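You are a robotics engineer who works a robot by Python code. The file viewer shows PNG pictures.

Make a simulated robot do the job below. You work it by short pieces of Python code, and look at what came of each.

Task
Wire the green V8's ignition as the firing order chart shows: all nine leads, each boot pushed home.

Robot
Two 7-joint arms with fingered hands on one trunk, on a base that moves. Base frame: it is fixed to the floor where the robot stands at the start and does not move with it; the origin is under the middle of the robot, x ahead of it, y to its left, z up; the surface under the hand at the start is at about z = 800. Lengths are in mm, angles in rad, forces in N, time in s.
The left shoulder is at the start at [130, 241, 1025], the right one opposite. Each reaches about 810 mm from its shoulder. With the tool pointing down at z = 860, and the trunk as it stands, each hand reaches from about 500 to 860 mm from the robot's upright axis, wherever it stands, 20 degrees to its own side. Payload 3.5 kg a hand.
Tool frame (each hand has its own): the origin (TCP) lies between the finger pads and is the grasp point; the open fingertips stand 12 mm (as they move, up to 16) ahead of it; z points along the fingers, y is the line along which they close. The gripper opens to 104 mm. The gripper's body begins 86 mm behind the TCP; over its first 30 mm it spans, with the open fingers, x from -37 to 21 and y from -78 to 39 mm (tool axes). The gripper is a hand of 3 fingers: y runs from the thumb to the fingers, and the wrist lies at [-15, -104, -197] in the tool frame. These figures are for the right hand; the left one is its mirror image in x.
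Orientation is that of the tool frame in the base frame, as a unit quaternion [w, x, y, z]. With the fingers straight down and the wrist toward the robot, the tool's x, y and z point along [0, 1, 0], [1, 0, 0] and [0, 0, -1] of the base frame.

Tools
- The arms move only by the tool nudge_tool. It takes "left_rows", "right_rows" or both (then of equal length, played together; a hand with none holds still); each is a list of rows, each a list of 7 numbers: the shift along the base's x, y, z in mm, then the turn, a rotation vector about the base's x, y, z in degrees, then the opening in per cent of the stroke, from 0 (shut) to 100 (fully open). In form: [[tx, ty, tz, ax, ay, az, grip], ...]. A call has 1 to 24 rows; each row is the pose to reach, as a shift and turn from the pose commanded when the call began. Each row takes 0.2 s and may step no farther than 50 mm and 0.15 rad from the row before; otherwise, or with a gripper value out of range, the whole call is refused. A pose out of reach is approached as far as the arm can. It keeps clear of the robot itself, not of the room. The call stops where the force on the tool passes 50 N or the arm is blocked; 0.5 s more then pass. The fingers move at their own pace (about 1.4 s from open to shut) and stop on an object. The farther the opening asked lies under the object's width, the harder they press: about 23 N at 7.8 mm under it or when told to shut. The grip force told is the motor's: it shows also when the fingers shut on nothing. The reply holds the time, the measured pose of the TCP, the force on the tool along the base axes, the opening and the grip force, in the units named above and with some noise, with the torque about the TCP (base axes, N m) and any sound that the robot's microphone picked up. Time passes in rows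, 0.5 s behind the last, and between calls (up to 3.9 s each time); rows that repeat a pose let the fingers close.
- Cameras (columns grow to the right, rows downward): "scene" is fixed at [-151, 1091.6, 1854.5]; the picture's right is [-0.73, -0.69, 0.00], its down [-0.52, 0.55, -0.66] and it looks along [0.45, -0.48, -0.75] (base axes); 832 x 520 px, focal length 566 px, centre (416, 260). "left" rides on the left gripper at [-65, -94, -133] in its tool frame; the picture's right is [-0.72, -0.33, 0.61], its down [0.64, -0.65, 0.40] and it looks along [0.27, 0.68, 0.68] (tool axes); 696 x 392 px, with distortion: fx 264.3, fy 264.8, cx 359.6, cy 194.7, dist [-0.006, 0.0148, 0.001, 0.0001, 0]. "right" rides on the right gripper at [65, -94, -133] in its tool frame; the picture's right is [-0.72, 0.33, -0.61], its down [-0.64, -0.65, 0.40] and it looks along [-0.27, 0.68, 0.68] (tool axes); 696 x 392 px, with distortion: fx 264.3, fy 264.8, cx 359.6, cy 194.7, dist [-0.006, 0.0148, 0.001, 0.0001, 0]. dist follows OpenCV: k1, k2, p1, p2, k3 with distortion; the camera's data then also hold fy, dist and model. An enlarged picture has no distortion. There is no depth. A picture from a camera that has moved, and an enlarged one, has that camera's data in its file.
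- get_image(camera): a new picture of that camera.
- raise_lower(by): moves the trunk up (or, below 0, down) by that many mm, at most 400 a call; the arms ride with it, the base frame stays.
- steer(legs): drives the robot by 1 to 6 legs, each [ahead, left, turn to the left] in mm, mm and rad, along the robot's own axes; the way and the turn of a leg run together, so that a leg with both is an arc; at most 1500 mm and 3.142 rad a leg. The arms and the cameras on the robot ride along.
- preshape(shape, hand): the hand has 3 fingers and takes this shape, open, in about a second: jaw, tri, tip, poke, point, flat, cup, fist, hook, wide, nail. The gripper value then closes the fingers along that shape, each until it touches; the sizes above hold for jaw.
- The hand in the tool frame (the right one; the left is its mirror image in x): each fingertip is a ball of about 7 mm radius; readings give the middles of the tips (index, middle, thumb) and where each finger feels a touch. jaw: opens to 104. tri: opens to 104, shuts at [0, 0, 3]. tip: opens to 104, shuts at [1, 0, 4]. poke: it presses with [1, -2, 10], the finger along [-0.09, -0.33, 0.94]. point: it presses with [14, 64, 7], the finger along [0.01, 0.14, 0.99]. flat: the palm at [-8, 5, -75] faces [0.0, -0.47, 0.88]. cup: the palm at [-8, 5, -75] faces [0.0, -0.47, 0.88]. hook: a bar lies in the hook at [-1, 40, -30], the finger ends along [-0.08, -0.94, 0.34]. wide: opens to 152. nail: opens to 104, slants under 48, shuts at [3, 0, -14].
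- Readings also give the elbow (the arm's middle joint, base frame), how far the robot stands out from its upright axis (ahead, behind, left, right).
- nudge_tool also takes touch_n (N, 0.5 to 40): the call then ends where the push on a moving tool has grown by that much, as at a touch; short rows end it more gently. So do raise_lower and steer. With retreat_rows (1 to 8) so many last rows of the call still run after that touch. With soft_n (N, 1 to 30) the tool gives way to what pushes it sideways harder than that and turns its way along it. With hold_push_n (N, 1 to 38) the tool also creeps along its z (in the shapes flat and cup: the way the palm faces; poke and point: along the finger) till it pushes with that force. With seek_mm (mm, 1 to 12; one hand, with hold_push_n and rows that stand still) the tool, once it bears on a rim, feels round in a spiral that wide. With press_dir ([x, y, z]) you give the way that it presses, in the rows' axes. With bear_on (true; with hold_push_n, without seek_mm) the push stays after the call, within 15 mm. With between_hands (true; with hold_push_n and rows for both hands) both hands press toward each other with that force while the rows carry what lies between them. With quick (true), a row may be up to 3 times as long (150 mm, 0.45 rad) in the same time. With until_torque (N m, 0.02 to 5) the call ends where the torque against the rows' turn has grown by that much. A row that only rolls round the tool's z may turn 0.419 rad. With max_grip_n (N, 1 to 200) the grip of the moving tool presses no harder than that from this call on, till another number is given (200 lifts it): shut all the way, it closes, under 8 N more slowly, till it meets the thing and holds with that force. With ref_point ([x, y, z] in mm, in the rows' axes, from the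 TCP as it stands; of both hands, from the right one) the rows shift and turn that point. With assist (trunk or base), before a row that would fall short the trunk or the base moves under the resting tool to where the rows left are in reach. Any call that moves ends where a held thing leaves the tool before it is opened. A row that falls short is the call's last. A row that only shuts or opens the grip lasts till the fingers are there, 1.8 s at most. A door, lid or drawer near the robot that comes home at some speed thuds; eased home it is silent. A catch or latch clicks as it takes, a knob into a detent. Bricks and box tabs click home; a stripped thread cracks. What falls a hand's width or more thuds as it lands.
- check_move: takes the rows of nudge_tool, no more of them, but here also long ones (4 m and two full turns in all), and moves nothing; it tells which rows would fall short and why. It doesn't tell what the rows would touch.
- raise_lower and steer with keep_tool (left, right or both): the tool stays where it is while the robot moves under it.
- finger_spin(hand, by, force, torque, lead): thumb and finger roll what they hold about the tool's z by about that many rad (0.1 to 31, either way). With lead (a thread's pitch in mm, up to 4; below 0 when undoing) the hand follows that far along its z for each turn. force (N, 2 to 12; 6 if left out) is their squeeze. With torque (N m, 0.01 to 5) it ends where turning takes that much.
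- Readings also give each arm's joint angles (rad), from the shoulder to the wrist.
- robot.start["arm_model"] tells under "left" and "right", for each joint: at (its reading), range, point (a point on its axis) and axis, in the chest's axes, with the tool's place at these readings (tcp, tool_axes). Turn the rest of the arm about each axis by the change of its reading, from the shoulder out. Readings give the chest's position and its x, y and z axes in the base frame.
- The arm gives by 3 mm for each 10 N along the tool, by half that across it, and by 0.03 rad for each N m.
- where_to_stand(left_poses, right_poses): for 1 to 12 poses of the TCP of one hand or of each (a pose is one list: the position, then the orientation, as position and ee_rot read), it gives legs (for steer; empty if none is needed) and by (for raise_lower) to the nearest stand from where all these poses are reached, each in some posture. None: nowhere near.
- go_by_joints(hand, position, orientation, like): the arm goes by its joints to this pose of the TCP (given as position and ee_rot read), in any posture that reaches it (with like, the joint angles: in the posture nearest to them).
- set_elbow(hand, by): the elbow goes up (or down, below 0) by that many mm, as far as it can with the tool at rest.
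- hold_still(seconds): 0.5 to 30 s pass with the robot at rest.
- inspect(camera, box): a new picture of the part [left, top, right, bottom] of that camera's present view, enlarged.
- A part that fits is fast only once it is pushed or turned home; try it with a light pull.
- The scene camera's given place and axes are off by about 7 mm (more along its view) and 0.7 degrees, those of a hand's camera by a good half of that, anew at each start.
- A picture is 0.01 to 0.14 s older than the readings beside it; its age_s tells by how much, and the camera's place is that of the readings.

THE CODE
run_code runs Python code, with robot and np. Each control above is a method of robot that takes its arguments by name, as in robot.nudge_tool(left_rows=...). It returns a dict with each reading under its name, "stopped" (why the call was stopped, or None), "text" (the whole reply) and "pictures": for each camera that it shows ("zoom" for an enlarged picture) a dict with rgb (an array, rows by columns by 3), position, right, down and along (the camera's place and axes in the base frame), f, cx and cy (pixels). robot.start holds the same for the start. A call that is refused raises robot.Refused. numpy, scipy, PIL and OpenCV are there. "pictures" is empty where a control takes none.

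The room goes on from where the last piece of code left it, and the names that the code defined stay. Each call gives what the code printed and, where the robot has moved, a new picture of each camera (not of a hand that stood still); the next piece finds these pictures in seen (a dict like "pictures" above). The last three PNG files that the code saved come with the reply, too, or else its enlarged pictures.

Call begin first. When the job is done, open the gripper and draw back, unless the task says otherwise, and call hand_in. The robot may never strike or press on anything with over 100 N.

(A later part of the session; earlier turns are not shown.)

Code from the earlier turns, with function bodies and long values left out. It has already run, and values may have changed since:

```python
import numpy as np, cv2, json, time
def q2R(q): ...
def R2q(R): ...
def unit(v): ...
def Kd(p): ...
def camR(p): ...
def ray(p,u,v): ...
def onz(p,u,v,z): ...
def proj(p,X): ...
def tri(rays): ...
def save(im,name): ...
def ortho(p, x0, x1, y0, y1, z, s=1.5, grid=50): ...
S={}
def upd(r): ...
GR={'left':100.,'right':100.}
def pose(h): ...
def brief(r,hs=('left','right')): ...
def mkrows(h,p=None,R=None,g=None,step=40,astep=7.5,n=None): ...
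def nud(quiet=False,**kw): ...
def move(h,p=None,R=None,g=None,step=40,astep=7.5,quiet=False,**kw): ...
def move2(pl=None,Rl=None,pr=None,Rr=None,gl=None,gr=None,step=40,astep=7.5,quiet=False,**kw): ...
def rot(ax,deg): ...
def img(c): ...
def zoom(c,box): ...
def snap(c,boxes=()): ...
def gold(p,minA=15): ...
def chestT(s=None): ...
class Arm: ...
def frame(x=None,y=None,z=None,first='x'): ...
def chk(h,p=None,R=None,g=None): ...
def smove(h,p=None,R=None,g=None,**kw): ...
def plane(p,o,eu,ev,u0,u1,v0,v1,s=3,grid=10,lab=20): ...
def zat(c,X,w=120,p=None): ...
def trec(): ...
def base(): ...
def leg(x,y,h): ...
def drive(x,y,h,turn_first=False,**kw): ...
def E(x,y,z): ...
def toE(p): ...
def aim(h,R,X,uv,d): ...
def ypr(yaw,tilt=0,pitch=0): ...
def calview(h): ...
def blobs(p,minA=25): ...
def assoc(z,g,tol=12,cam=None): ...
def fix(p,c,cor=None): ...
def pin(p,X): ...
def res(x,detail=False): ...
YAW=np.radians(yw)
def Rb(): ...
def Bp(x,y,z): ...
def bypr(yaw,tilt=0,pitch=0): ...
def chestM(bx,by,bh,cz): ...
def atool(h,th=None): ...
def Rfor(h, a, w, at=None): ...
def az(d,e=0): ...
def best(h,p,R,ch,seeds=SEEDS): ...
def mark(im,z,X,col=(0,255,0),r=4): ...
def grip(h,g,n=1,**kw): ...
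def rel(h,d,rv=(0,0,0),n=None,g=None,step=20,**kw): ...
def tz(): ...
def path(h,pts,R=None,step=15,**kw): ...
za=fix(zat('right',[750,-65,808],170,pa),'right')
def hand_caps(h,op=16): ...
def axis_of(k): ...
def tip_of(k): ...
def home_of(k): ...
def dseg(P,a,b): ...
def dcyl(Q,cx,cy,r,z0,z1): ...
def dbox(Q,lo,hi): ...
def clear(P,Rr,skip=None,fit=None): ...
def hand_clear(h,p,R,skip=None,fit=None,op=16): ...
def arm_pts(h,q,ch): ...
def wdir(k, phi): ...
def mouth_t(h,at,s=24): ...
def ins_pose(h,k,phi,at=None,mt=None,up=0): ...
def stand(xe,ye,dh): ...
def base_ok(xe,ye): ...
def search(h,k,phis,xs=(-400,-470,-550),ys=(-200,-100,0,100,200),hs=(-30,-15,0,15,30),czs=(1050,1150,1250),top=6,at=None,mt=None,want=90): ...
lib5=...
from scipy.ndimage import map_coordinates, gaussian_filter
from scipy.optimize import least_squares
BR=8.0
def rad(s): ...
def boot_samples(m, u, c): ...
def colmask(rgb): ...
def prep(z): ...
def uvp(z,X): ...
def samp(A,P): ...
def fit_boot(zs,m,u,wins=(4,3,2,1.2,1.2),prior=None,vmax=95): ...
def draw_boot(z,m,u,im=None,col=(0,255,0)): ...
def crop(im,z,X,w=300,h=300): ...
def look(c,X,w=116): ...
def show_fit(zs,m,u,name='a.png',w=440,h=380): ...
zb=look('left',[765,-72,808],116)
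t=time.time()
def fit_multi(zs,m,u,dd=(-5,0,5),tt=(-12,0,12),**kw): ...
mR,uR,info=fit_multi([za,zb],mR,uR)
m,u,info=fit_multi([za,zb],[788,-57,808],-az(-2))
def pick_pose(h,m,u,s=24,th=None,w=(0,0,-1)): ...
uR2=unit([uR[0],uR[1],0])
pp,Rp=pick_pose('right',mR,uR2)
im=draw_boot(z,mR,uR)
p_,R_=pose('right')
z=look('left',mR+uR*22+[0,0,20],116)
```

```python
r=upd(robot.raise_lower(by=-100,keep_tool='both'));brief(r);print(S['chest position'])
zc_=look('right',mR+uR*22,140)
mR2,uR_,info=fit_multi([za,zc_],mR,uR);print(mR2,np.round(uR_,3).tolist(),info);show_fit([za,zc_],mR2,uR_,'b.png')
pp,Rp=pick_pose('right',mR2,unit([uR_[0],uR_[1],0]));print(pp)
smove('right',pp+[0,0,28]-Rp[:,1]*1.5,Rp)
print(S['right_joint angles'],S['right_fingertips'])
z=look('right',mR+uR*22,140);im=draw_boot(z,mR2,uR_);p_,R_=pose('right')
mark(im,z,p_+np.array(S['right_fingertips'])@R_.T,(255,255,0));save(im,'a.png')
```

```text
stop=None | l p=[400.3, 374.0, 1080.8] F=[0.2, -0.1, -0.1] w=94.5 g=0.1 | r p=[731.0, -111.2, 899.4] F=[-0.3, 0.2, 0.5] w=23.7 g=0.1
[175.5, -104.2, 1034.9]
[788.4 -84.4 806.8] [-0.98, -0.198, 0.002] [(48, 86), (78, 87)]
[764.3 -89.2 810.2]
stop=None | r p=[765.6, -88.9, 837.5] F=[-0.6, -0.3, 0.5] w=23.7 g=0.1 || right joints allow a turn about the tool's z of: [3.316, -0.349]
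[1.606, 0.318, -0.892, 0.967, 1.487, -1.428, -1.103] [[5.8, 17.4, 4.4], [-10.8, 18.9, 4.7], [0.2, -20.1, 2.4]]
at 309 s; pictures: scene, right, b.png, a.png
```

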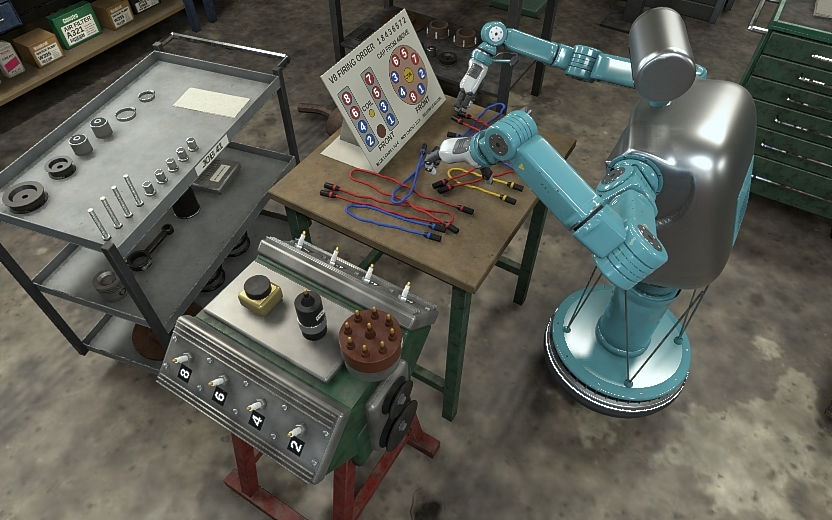

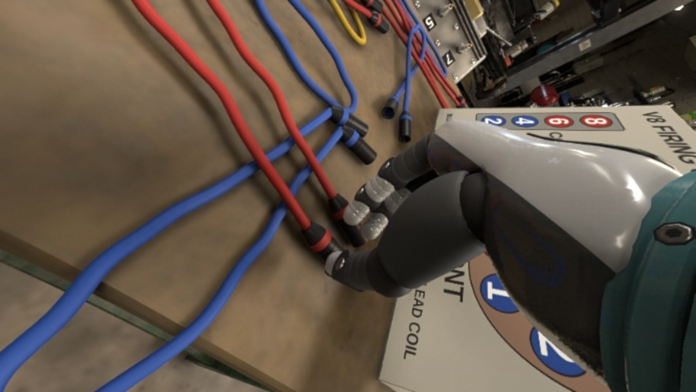

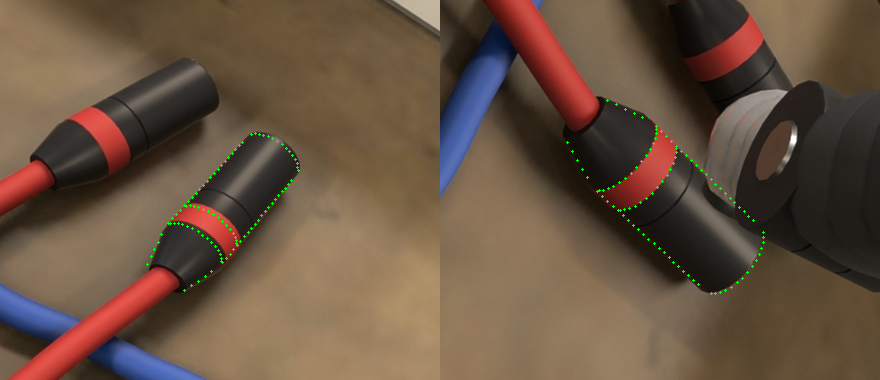

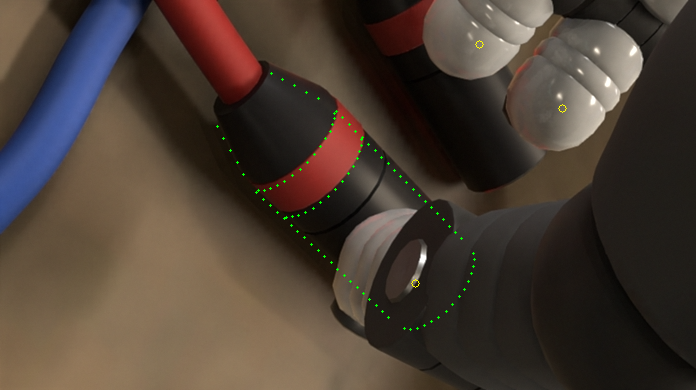

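```python
def st(h,r=None): print(' tips',S[h+'_fingertips'],'touch',(r or {}).get(h+'_touch'))
pg=pp-Rp[:,1]*2
move('right',pg+[0,0,16],Rp,quiet=True)
r=move('right',pg+[0,0,-3],Rp,step=3,touch_n=3);st('right',r)
r=nud(right_rows=[[0,0,0,0,0,0,0]]*3,max_grip_n=15);st('right',r)
save(look('right',pose('right')[0],140)['rgb'],'a.png')
r=rel('right',[0,0,30],step=6);st('right',r)
save(look('right',pose('right')[0],140)['rgb'],'b.png')
save(look('left',pose('right')[0],116)['rgb'],'c.png')
```

```text
stop=stopped in row 6 (right hand): the force on the tool changed by as much as was asked; the commanded pose now lies on the row's line, as far along as the tool got | r p=[763.8, -91.6, 815.2] F=[0.4, -0.4, 0.7] w=23.8 g=0.0 || right joints allow a turn about the tool's z of: [2.618, -0.349] / stopped in row 6 (right hand): the force on the tool changed by as much as was asked; the commanded pose now lies on the row's line, as far along as the tool got
 tips [[5.8, 17.4, 4.4], [-11.5, 18.5, 3.9], [0.2, -20.1, 2.4]] touch [None, [-10.1, 34.4, 0.9], None]
stop=None | r p=[763.8, -91.5, 814.7] F=[0.6, 0.1, 0.0] w=11.7 g=14.9 || right joints allow a turn about the tool's z of: [2.618, -0.349]
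 tips [[4.7, 13.6, 4.0], [-11.1, 10.8, 4.6], [0.3, -13.1, 1.9]] touch [[6.3, 8.0, 4.1], [-9.9, 5.7, 4.5], [-0.7, -8.2, 3.9]]
stop=None | r p=[763.5, -93.8, 845.7] F=[0.5, 0.6, 0.1] w=11.0 g=15.1 || right joints allow a turn about the tool's z of: [3.316, -0.349]
 tips [[6.0, 11.4, 4.0], [-10.4, 10.8, 4.7], [0.3, -13.1, 1.9]] touch [[6.4, 8.3, 4.0], [-9.6, 5.8, 5.1], [0.3, -7.8, 3.7]]
at 317 s; pictures: scene, right, a.png, b.png, c.png
```

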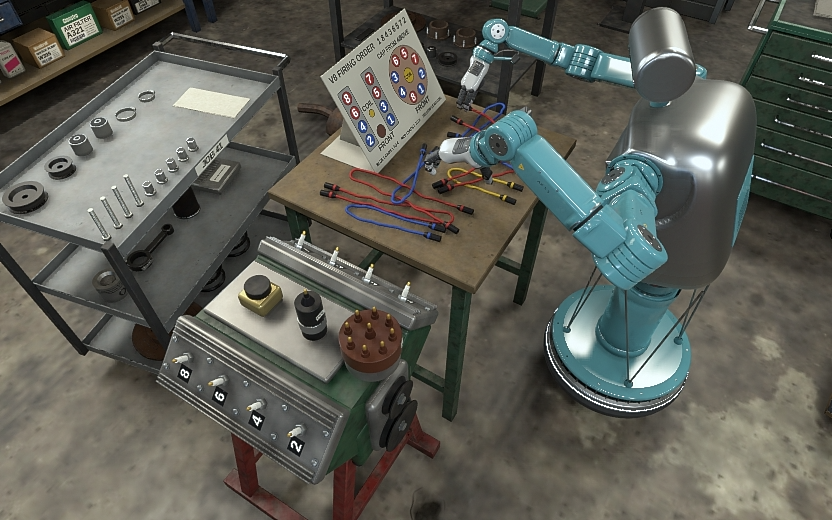

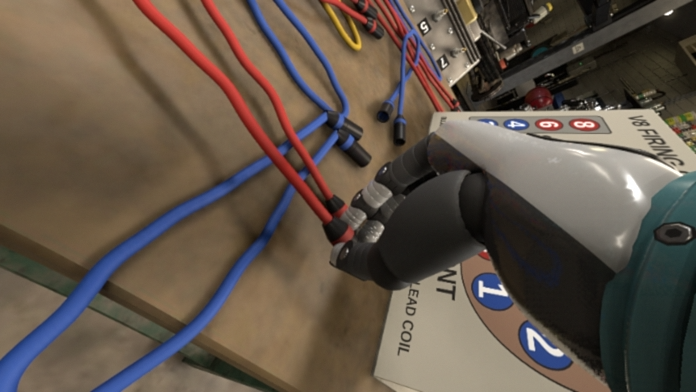

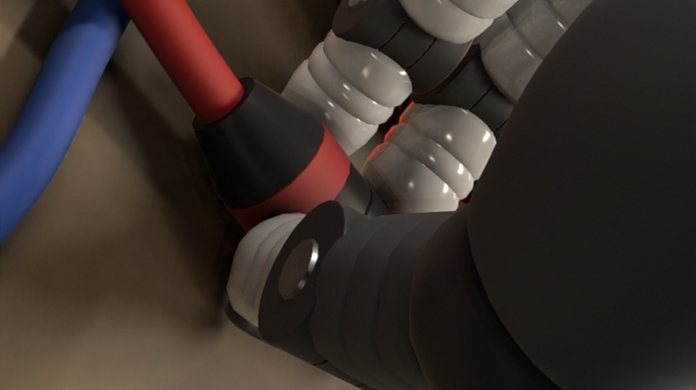

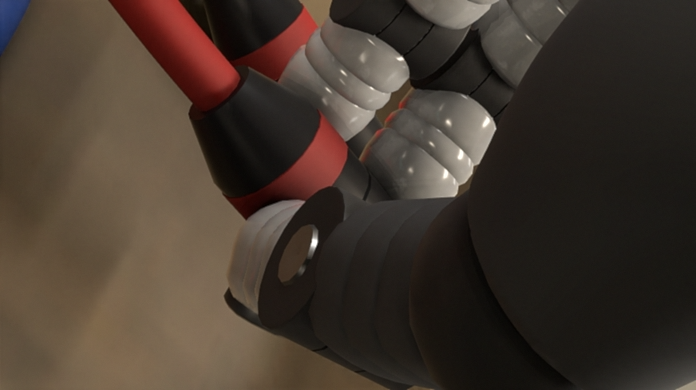

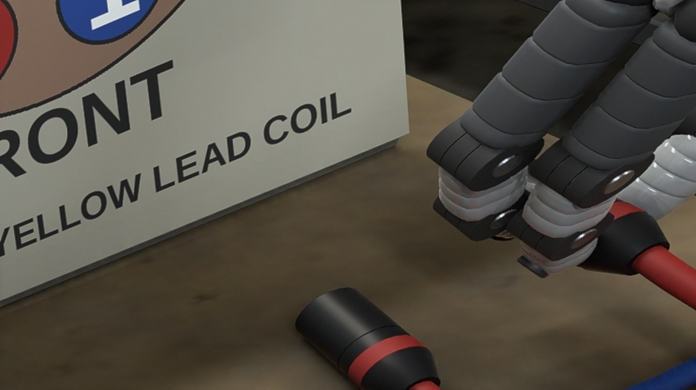

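```python
path('right',[[740,-100,950],[640,-110,1100]],step=20)
r=upd(robot.raise_lower(by=200));brief(r);st('right',r)
save(zoom('scene',[380,0,680,230])['rgb'],'a.png')
```

```text
stop=None | r p=[639.5, -110.5, 1097.4] F=[-0.3, 0.4, 0.0] w=10.2 g=14.9 || right joints allow a turn about the tool's z of: [3.491, -0.698]
stop=the held thing left the tool; the commanded pose is now the measured one | l p=[400.2, 373.9, 1229.6] F=[-0.2, 0.2, 0.2] w=94.5 g=0.1 | r p=[640.1, -108.1, 1249.2] F=[0.7, -0.1, 1.1] w=6.9 g=14.8 || heard: thud / stopped: the held thing left the tool; the commanded pose is now the measured one
 tips [[4.4, 6.3, 1.8], [-10.8, 4.2, 2.0], [-0.5, -2.9, -0.3]] touch None
at 325 s; pictures: scene, right, left, a.png
```

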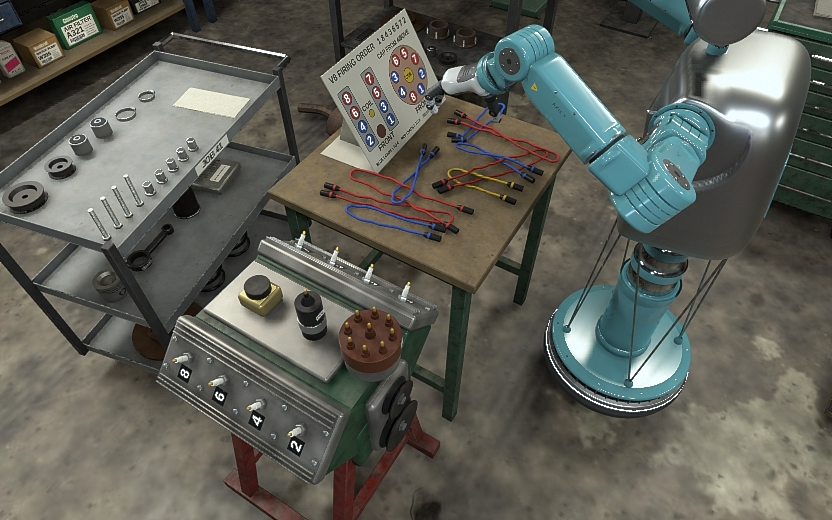

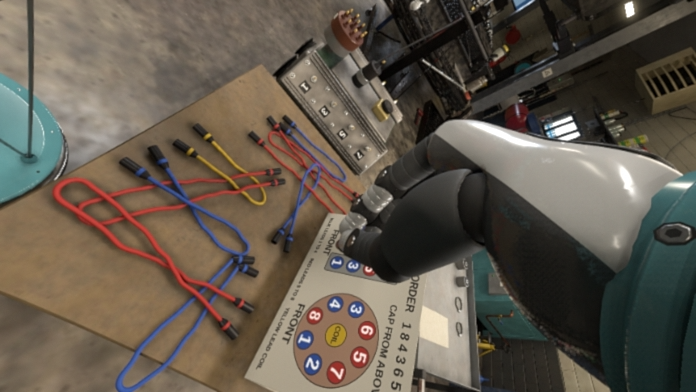

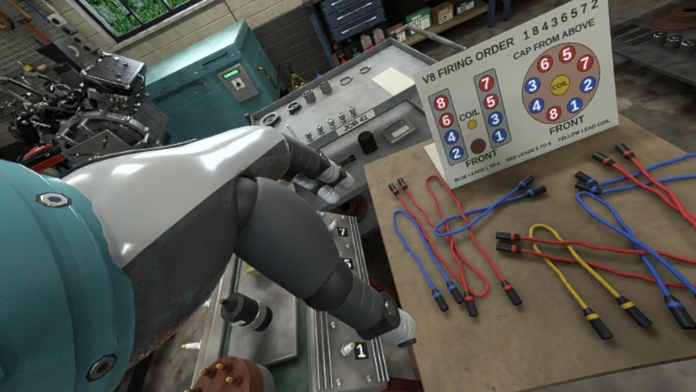

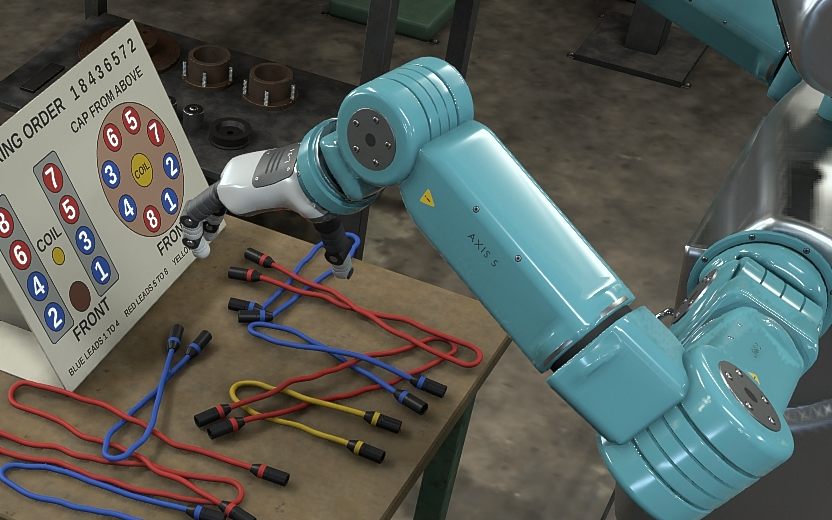

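```python
grip('right',24,2,max_grip_n=200)
r=upd(robot.raise_lower(by=-150));print(S['chest position'])
move('left',[400,330,1060],quiet=True)
smove('right',[715,-85,915],Rp)
zc_=look('right',[770,-70,808],170);zb=look('left',[770,-70,808],116)
save(ortho(zc_,700,830,-150,10,807,s=5,grid=10),'a.png');save(zb['rgb'],'b.png')
```

```text
stop=None | r p=[638.2, -108.3, 1252.2] F=[0.0, 1.7, -1.2] w=25.2 g=0.1 || right joints allow a turn about the tool's z of: [3.142, -0.349]
[[5.8, 18.5, 4.0], [-11.6, 19.5, 4.3], [0.0, -20.2, 3.2]] None
[177.6, -104.0, 1028.8]
stop=None | r p=[716.3, -84.9, 912.3] F=[-0.3, 0.0, -0.1] w=25.2 g=0.1 || right joints allow a turn about the tool's z of: [3.665, -0.873]
at 334 s; pictures: scene, right, left, a.png, b.png
```

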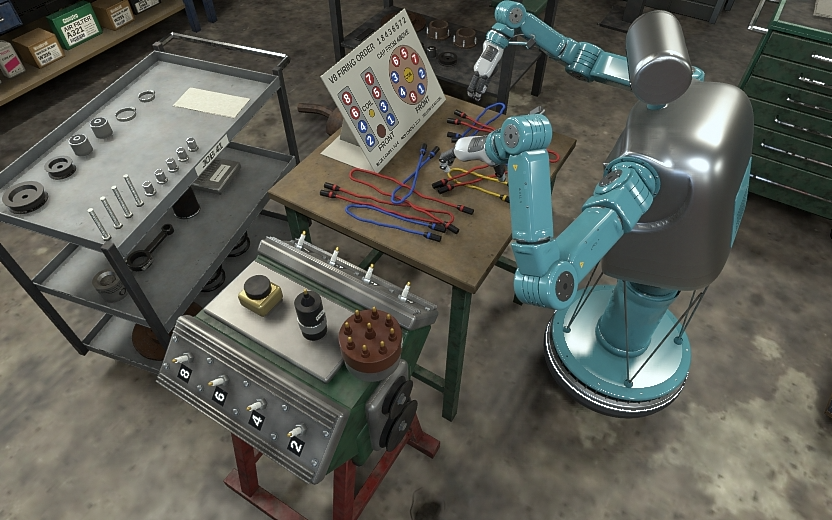

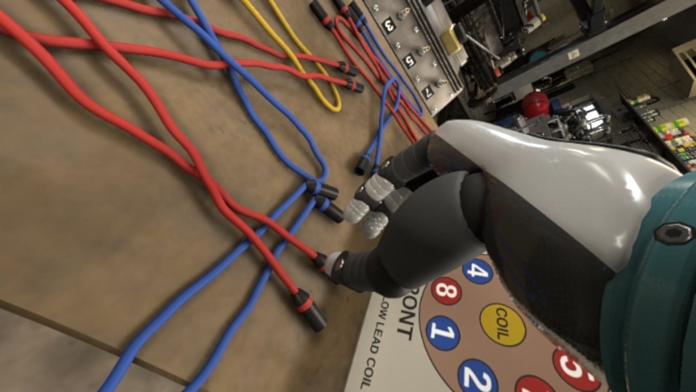

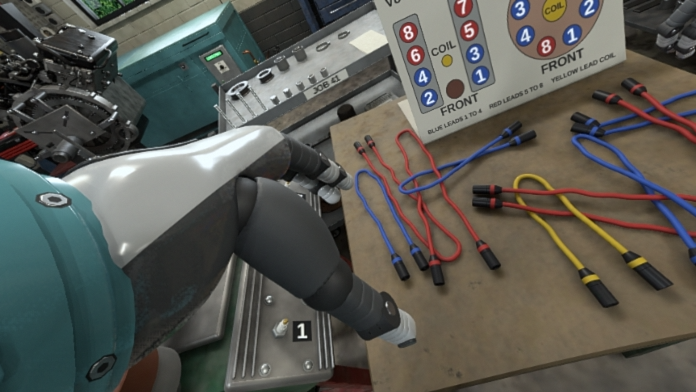

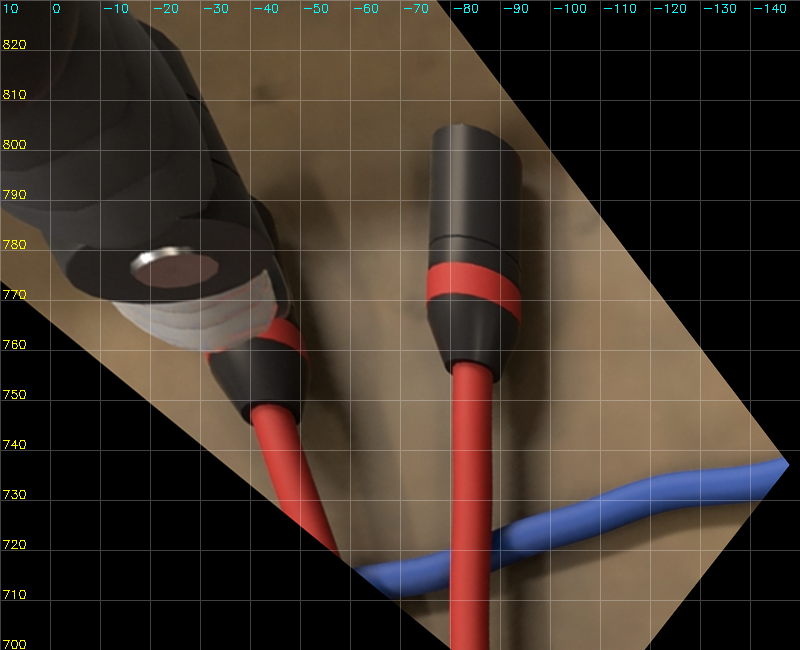

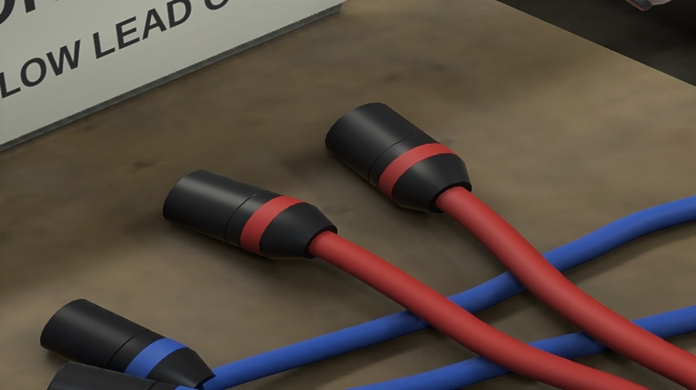

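```python
mR,uR,info=fit_multi([zc_,zb],[801,-85,807],-az(-1));print(mR,np.round(uR,3).tolist(),info);show_fit([zc_,zb],mR,uR)
pp,Rp=pick_pose('right',mR,unit([uR[0],uR[1],0]),th=np.radians(88));print(pp)
pg=pp-Rp[:,1]*1.5
smove('right',pg+[0,0,30],Rp,quiet=True);move('right',pg+[0,0,14],Rp,quiet=True)
r=move('right',pg+[0,0,-4],Rp,step=3,touch_n=3);st('right',r)
r=nud(right_rows=[[0,0,0,0,0,0,GR['right']]]*2,hold_push_n=3);st('right',r)
r=nud(right_rows=[[0,0,0,0,0,0,0]]*4,hold_push_n=3,max_grip_n=15);st('right',r)
r=rel('right',[0,0,15],step=5);st('right',r)
for i in range(4):
    r=upd(robot.hold_still(seconds=8));print(S['time_s'],S['right_grip_width'],S['right_grip_force']);st('right',r)
save(look('right',pose('right')[0],140)['rgb'],'b.png')
```

```text
[800.  -84.9 806.6] [-1.0, -0.0, 0.024] [(84, 87), (33, 67)]
[775.9 -84.9 810.1]
stop=stopped in row 6 (right hand): the force on the tool changed by as much as was asked; the commanded pose now lies on the row's line, as far along as the tool got | r p=[775.4, -87.8, 812.1] F=[0.2, -0.6, 0.4] w=26.2 g=0.1 || right joints allow a turn about the tool's z of: [2.793, -0.175] / stopped in row 6 (right hand): the force on the tool changed by as much as was asked; the commanded pose now lies on the row's line, as far along as the tool got
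 tips [[4.4, 20.6, 4.5], [-11.6, 19.5, 4.3], [-0.1, -20.7, 2.2]] touch [[9.2, 20.2, 12.2], None, None]
stop=None | r p=[775.7, -87.8, 812.0] F=[-0.2, 0.1, 1.7] w=26.7 g=0.0 || right joints allow a turn about the tool's z of: [2.793, -0.175]
 tips [[6.8, 20.0, 4.1], [-11.6, 19.5, 4.3], [-0.1, -20.7, 2.2]] touch [None, None, [4.4, -23.7, 12.5]]
stop=None | r p=[777.0, -87.2, 812.0] F=[0.3, 0.4, 3.4] w=10.1 g=15.2 || right joints allow a turn about the tool's z of: [2.793, -0.175]
 tips [[6.0, 11.3, 3.6], [-12.2, 11.0, 3.8], [-0.6, -13.7, 2.9]] touch [[7.1, 9.6, 5.8], [-11.1, 6.6, 4.7], [-0.4, -9.8, 3.4]]
stop=None | r p=[776.1, -88.0, 825.6] F=[-0.1, -0.7, -0.2] w=10.0 g=15.1 || right joints allow a turn about the tool's z of: [2.793, -0.175]
 tips [[6.2, 11.9, 4.0], [-12.2, 11.0, 3.8], [-0.6, -13.7, 2.9]] touch [[5.3, 7.1, 4.7], [-11.3, 6.6, 4.1], [0.5, -8.4, 3.1]]
351.9 9.5 15.0
 tips [[6.2, 11.9, 4.0], [-10.9, 10.5, 4.1], [-0.6, -13.7, 2.9]] touch [[5.8, 7.6, 3.2], [-9.4, 5.9, 3.8], [0.1, -9.1, 2.7]]
359.9 8.8 14.5
 tips [[6.6, 10.7, 3.6], [-11.5, 10.3, 3.7], [-0.6, -13.7, 2.9]] touch [[7.2, 7.4, 3.5], [-10.8, 6.0, 4.2], [-0.2, -9.1, 3.4]]
368.0 9.5 15.0
 tips [[6.6, 10.7, 3.6], [-11.3, 10.8, 3.6], [1.0, -14.3, 2.7]] touch [[6.8, 6.6, 3.2], [-10.6, 5.6, 3.4], [1.2, -9.5, 2.7]]
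376.0 9.5 14.6
 tips [[6.6, 10.7, 3.6], [-11.3, 10.8, 3.6], [1.0, -14.3, 2.7]] touch [[7.2, 7.6, 4.1], [-10.6, 5.9, 4.1], [1.0, -9.1, 2.4]]
at 376 s; pictures: scene, right, a.png, b.png
```

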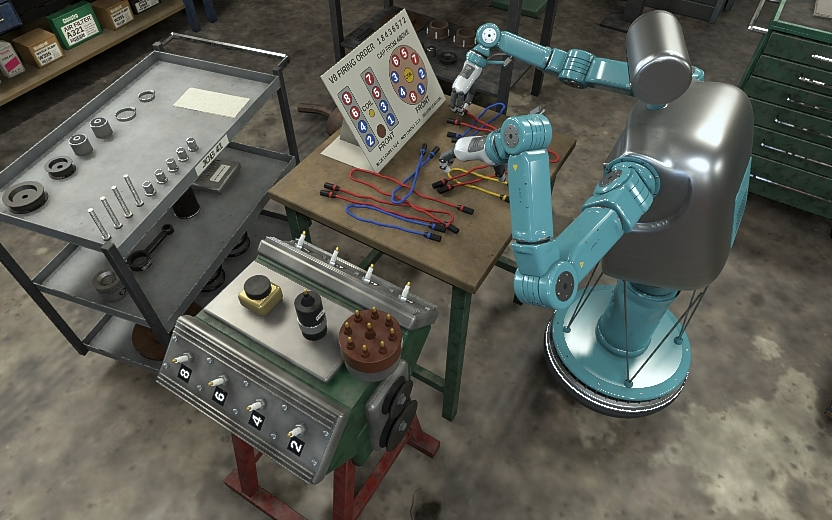

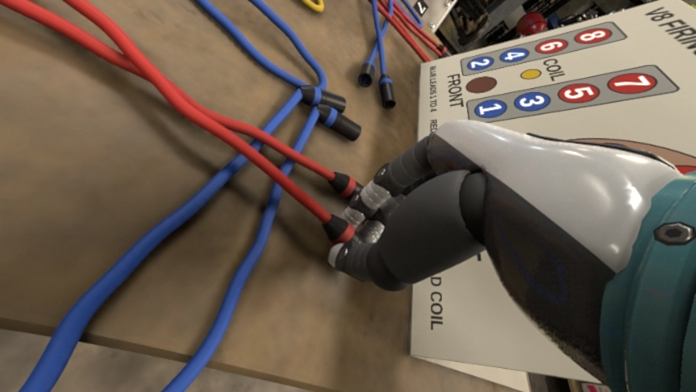

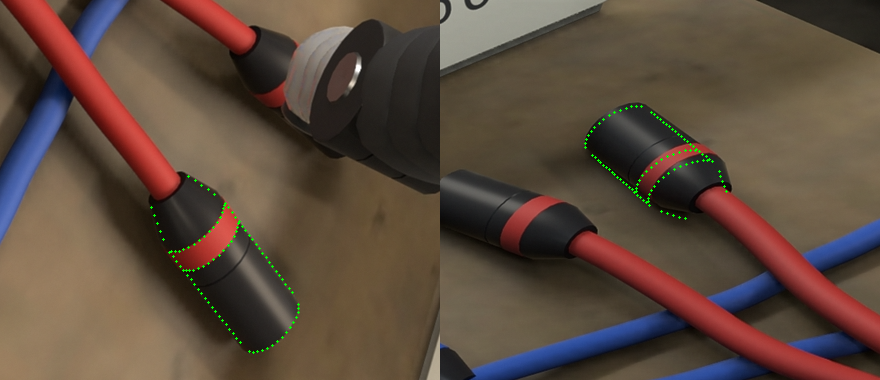

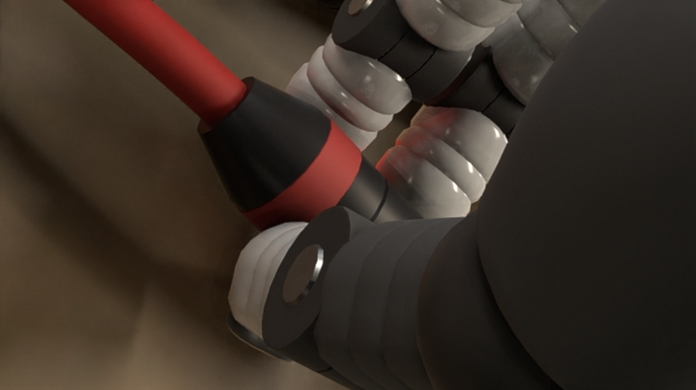

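```python
HB={}
def to_tool(h,m,u): p,R=pose(h);return (m-p)@R,u@R
def to_base(h,mt,ut): p,R=pose(h);return p+R@mt,R@ut
def own_fit(h,multi=False):
    mt,ut=HB[h];m,u=to_base(h,mt,ut);z=look(h,m+u*28,130);p,R=pose(h)
    pri=lambda mm,uu:[(((mm+uu*24-p)@R)[1]+1)*2,(uu@R)[1]*30]
    m2,u2,info=(fit_multi if multi else fit_boot)([z],m,u,prior=pri)
    HB[h]=to_tool(h,m2,u2);mt,ut=HB[h]
    print(' in hand: s24',(mt+ut*24).round(1),'th %.1f'%np.degrees(np.arctan2(abs(ut[0]),-ut[2])),'uy %.2f'%ut[1],info,'w',S[h+'_grip_width'])
    return crop(draw_boot(z,m2,u2),z,m2+u2*28,340,300)
at=atool('right',np.radians(88));HB['right']=(mouth_t('right',at),-at)
ims=[own_fit('right',True)]
for i in range(3):
    r=rel('right',[-25,-5,70],step=15,quiet=True);print(S['right_position']);ims.append(own_fit('right'))
save(np.hstack(ims),'a.png')
save(zoom('scene',[380,0,680,230])['rgb'],'b.png')
```

```text
in hand: s24 [ 0.5 -1.   2.3] th 86.9 uy -0.00 [(40, 52)] w 9.5
[752.8, -93.7, 895.6]
 in hand: s24 [ 2.1 -1.   0.4] th 87.6 uy 0.08 [(50, 61)] w 10.4
[726.8, -99.1, 966.2]
 in hand: s24 [ 1.5 -1.   3.3] th 86.7 uy 0.07 [(48, 57)] w 10.4
[698.8, -104.0, 1034.7]
 in hand: s24 [-1.5 -1.   0.1] th 88.5 uy 0.04 [(50, 56)] w 10.4
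at 386 s; pictures: scene, right, a.png, b.png
```

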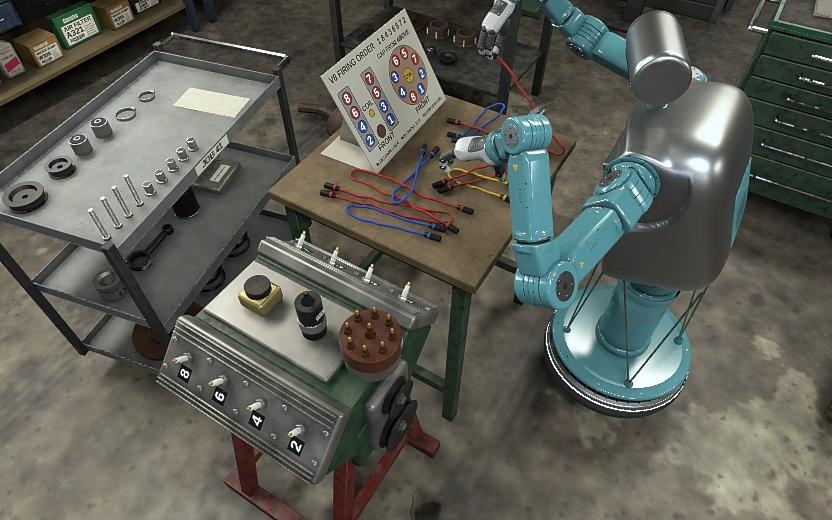

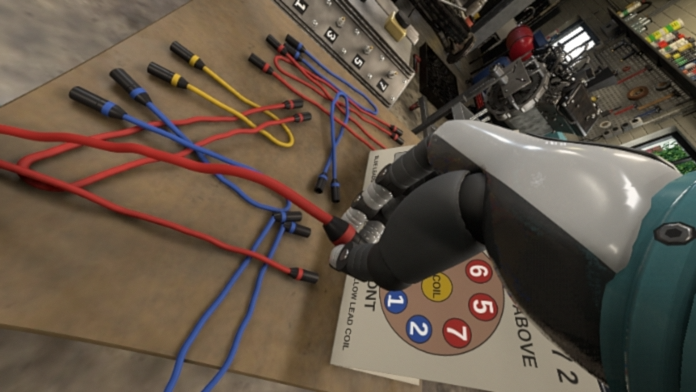

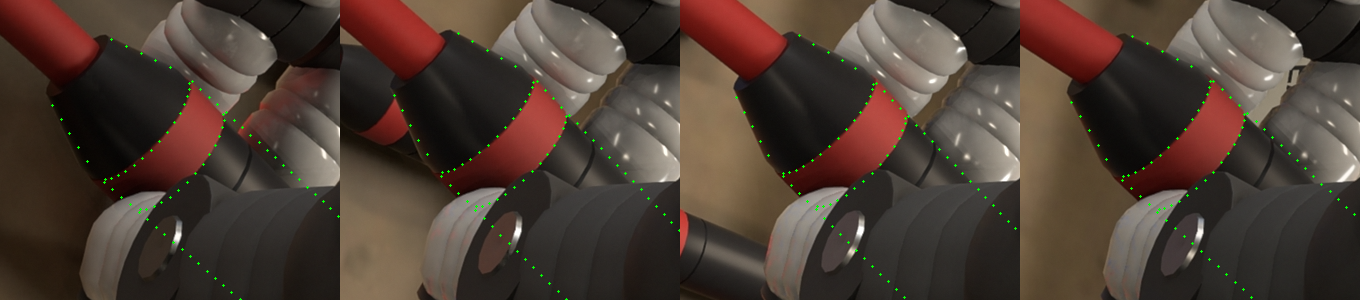

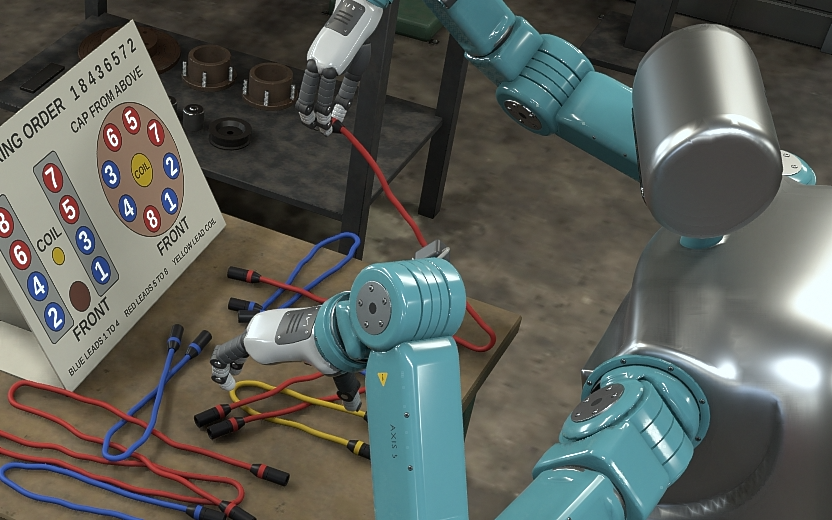

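```python
move('left',Bp(420,400,1050),quiet=True)
path('right',[[640,-60,1120]],step=15)
ims=[];sz=[]
for i in range(3):
    r=upd(robot.raise_lower(by=100,keep_tool='left'));brief(r,['right']);ims.append(own_fit('right'))
    sz.append(cv2.resize(zoom('scene',[380,0,680,230])['rgb'],None,fx=.65,fy=.65))
    if r['stopped']: break
save(np.hstack(ims),'a.png');save(np.hstack(sz),'b.png')
```

```text
stop=None | r p=[643.1, -58.5, 1121.1] F=[-0.5, -0.6, -0.7] w=10.4 g=14.8 || right joints allow a turn about the tool's z of: [2.618, -0.524]
stop=None | r p=[642.9, -59.7, 1220.6] F=[0.9, 0.7, -0.1] w=9.5 g=14.9
 in hand: s24 [ 2.2 -1.  -0.3] th 89.7 uy 0.05 [(45, 55)] w 9.5
stop=None | r p=[641.7, -58.0, 1290.2] F=[-1.3, -0.5, -0.2] w=9.5 g=15.1 || right hand out of reach, approached as far as the arm can: row 1
 in hand: s24 [-0.4 -1.   2.9] th 92.8 uy 0.05 [(46, 56)] w 9.5
stop=None | r p=[643.0, -58.9, 1301.8] F=[0.5, -0.3, -0.7] w=9.5 g=14.9 || right hand out of reach, approached as far as the arm can: row 1
 in hand: s24 [ 1.8 -1.   3. ] th 88.7 uy 0.01 [(53, 59)] w 9.5
at 398 s; pictures: scene, right, left, a.png, b.png
```

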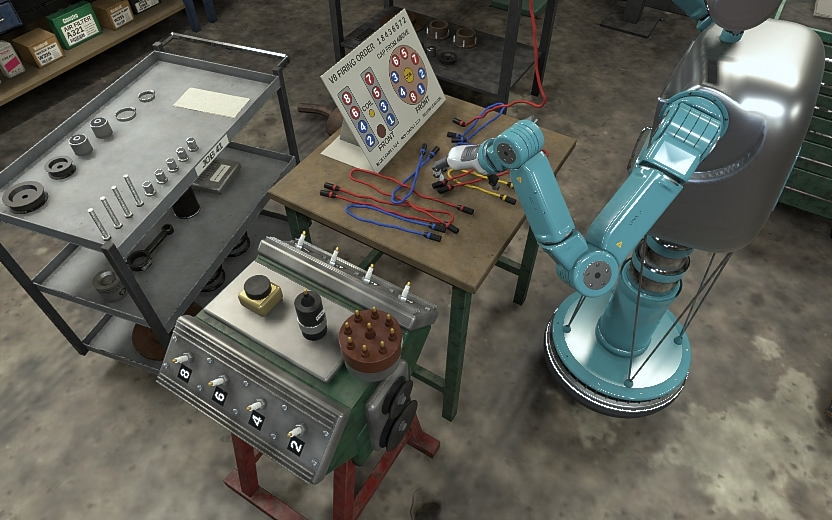

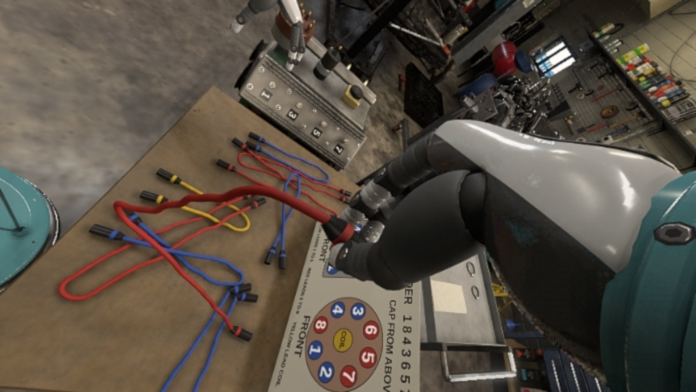

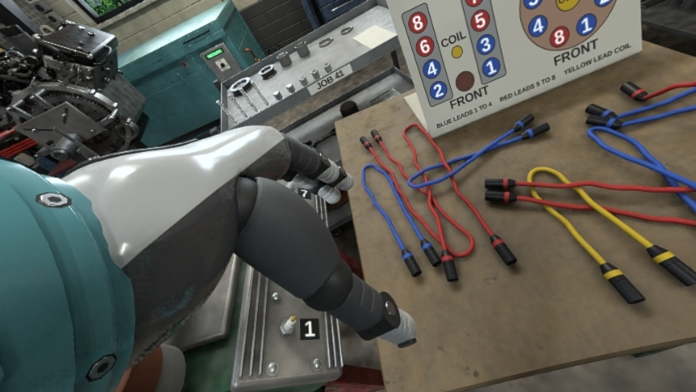

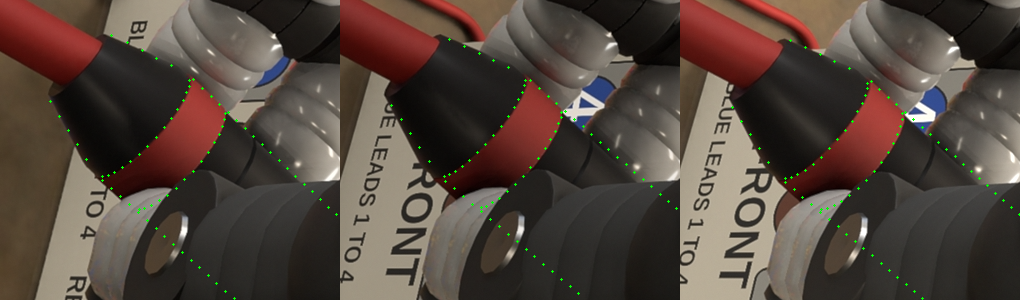

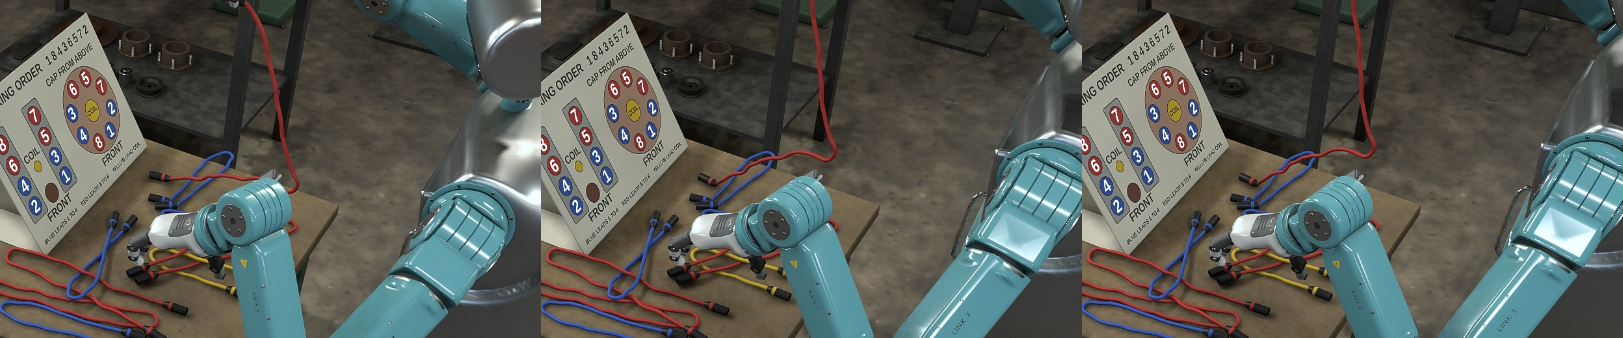

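```python
print(S['chest position'],S['right_joint angles'])
R1=rot([1,0,0],55)@pose('right')[1]
path('right',[[600,-110,1330]],R1,step=6)
ims=[own_fit('right')]
r=upd(robot.raise_lower(by=130,keep_tool='left'));brief(r,['right']);ims.append(own_fit('right'))
save(zoom('scene',[400,0,640,200])['rgb'],'b.png')
path('right',[[600,-110,1500]],step=10);ims.append(own_fit('right'))
save(zoom('scene',[400,0,640,200])['rgb'],'c.png')
save(np.hstack(ims),'a.png');print(S['chest position'],S['right_joint angles'])
```

```text
[112.7, -117.8, 1206.5] [2.15, -0.093, -0.527, 0.199, 1.218, -1.799, -0.888]
stop=None | r p=[599.3, -111.1, 1330.6] F=[0.0, -1.0, -1.8] w=9.5 g=15.5 || right joints allow a turn about the tool's z of: [3.665, -1.222]
 in hand: s24 [ 0.  -1.   2.9] th 90.0 uy -0.00 [(44, 48)] w 9.5
stop=the held thing left the tool; the commanded pose is now the measured one | r p=[600.2, -110.3, 1392.6] F=[0.4, 1.4, -0.4] w=0.0 g=7.1 || heard: thud / stopped: the held thing left the tool; the commanded pose is now the measured one
 in hand: s24 [-7.3 -1.   7.8] th 77.5 uy 0.00 [(15, 30)] w 0.0
stop=None | r p=[598.3, -110.1, 1500.9] F=[-0.1, -0.1, 0.6] w=0.0 g=15.3 || right joints allow a turn about the tool's z of: [2.793, -0.698]
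 in hand: s24 [-12.4  -1.    9.1] th 71.7 uy -0.00 [(29, 40)] w 0.0
[97.6, -120.7, 1272.1] [1.62, 0.291, -0.185, 1.21, 1.7, -1.375, -0.429]
at 409 s; pictures: scene, right, b.png, c.png, a.png
```

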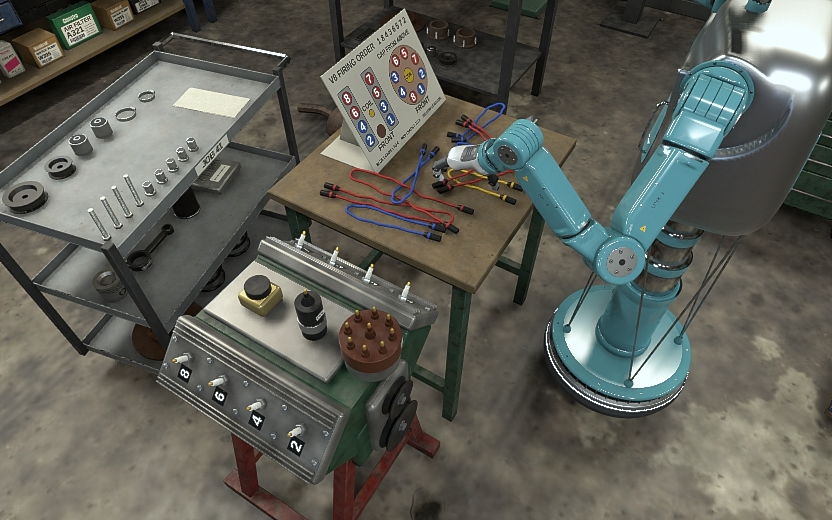

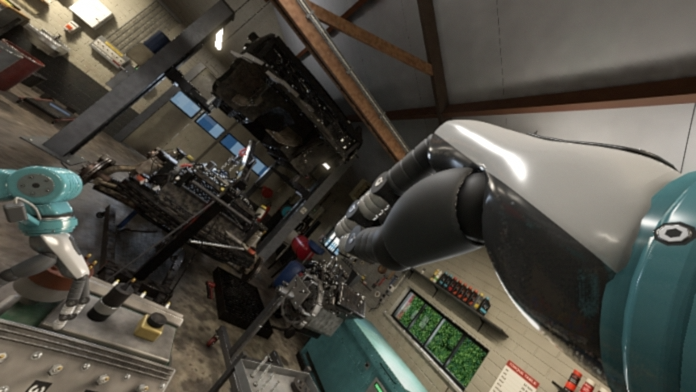

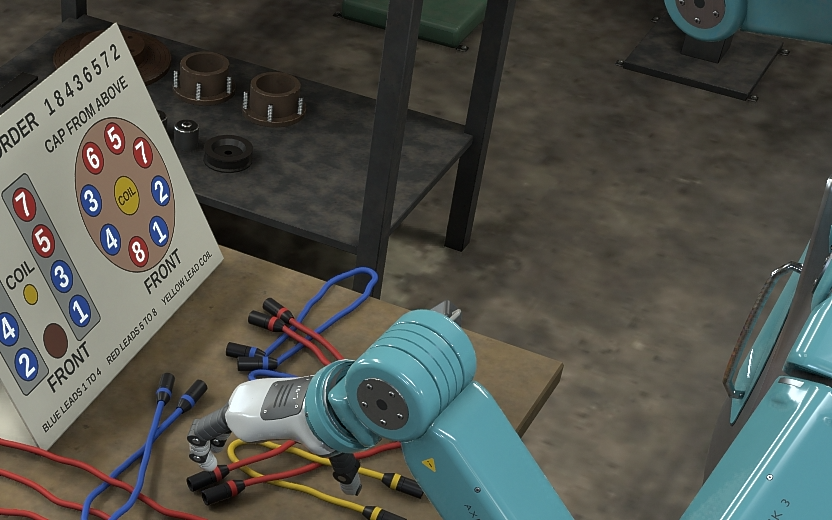

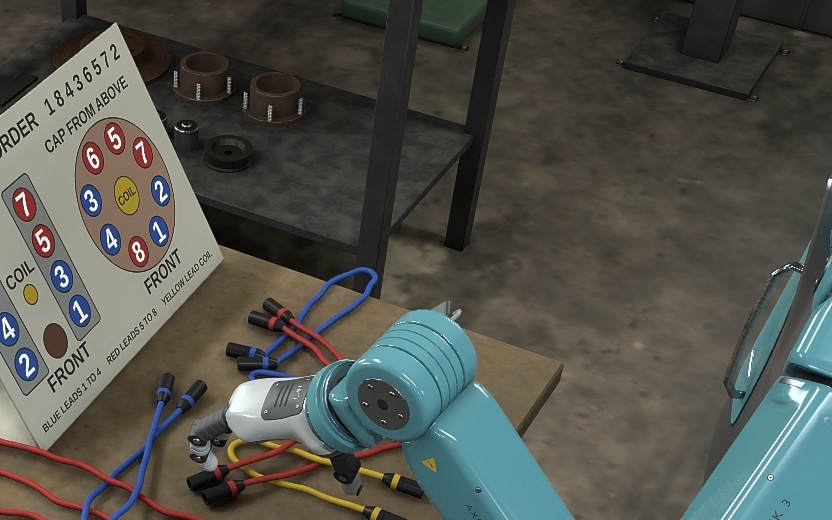

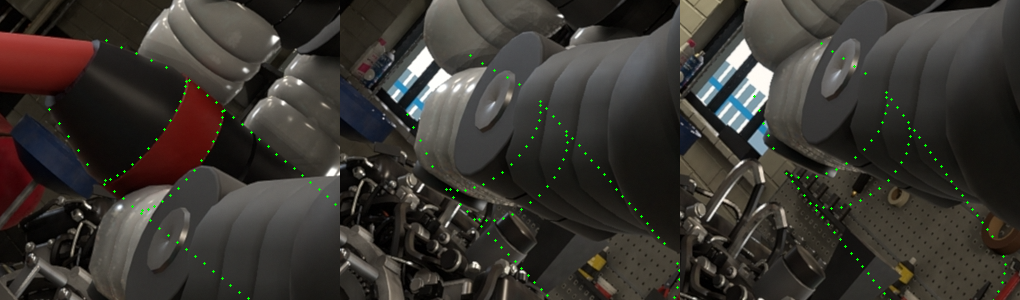

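```python
grip('right',40,2,max_grip_n=200)
smove('right',Bp(480,-300,1250),bypr(0,10),quiet=True)
r=upd(robot.raise_lower(by=-100,keep_tool='left'));brief(r)
drive(-110,-300,YAW,keep_tool=None) if False else drive(-110,-300,YAW)
upd(robot.preshape(shape='nail',hand='left'));grip('left',18,2)
R=ypr(0,0);p=aim('left',R,[450,-80,805],(480,220),300);print(p)
smove('left',p,R)
zl=look('left',[460,-80,805],260);save(zl['rgb'],'a.png');save(ortho(zl,380,580,-200,40,804,s=3.5,grid=20),'b.png')
```

```text
stop=None | r p=[598.2, -110.1, 1501.0] F=[-0.8, -0.7, 0.2] w=41.1 g=0.0 || right joints allow a turn about the tool's z of: [2.793, -0.698]
[[6.9, 28.3, 3.4], [-11.2, 27.9, 4.6], [0.0, -28.6, 2.9]] None
stop=None | l p=[398.4, 350.8, 1049.0] F=[0.7, -0.4, 0.5] w=94.5 g=0.1 | r p=[603.4, -320.6, 1151.0] F=[0.3, -0.3, -0.5] w=41.1 g=0.0
stop=None | l p=[215.8, 178.8, 1049.9] F=[0.0, 0.2, -0.1] w=94.5 g=0.2 | r p=[423.3, -491.8, 1150.8] F=[0.8, 0.5, 0.1] w=41.1 g=0.1
base [-112.1, -302.0, 0.217]
stop=None | l p=[215.7, 178.7, 1049.6] F=[0.7, 1.2, 0.2] w=18.9 g=0.1 || left joints allow a turn about the tool's z of: [2.094, -1.047]
[[-2.8, 14.9, -14.0], [9.4, -4.9, -48.8], [-2.3, -18.0, -15.2]] None
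[403.7 -24.6 942.9]
stop=None | l p=[401.9, -24.7, 942.1] F=[-0.4, -0.5, 0.3] w=19.4 g=0.1 || left joints allow a turn about the tool's z of: [2.443, -0.524]
at 425 s; pictures: scene, right, left, a.png, b.png
```

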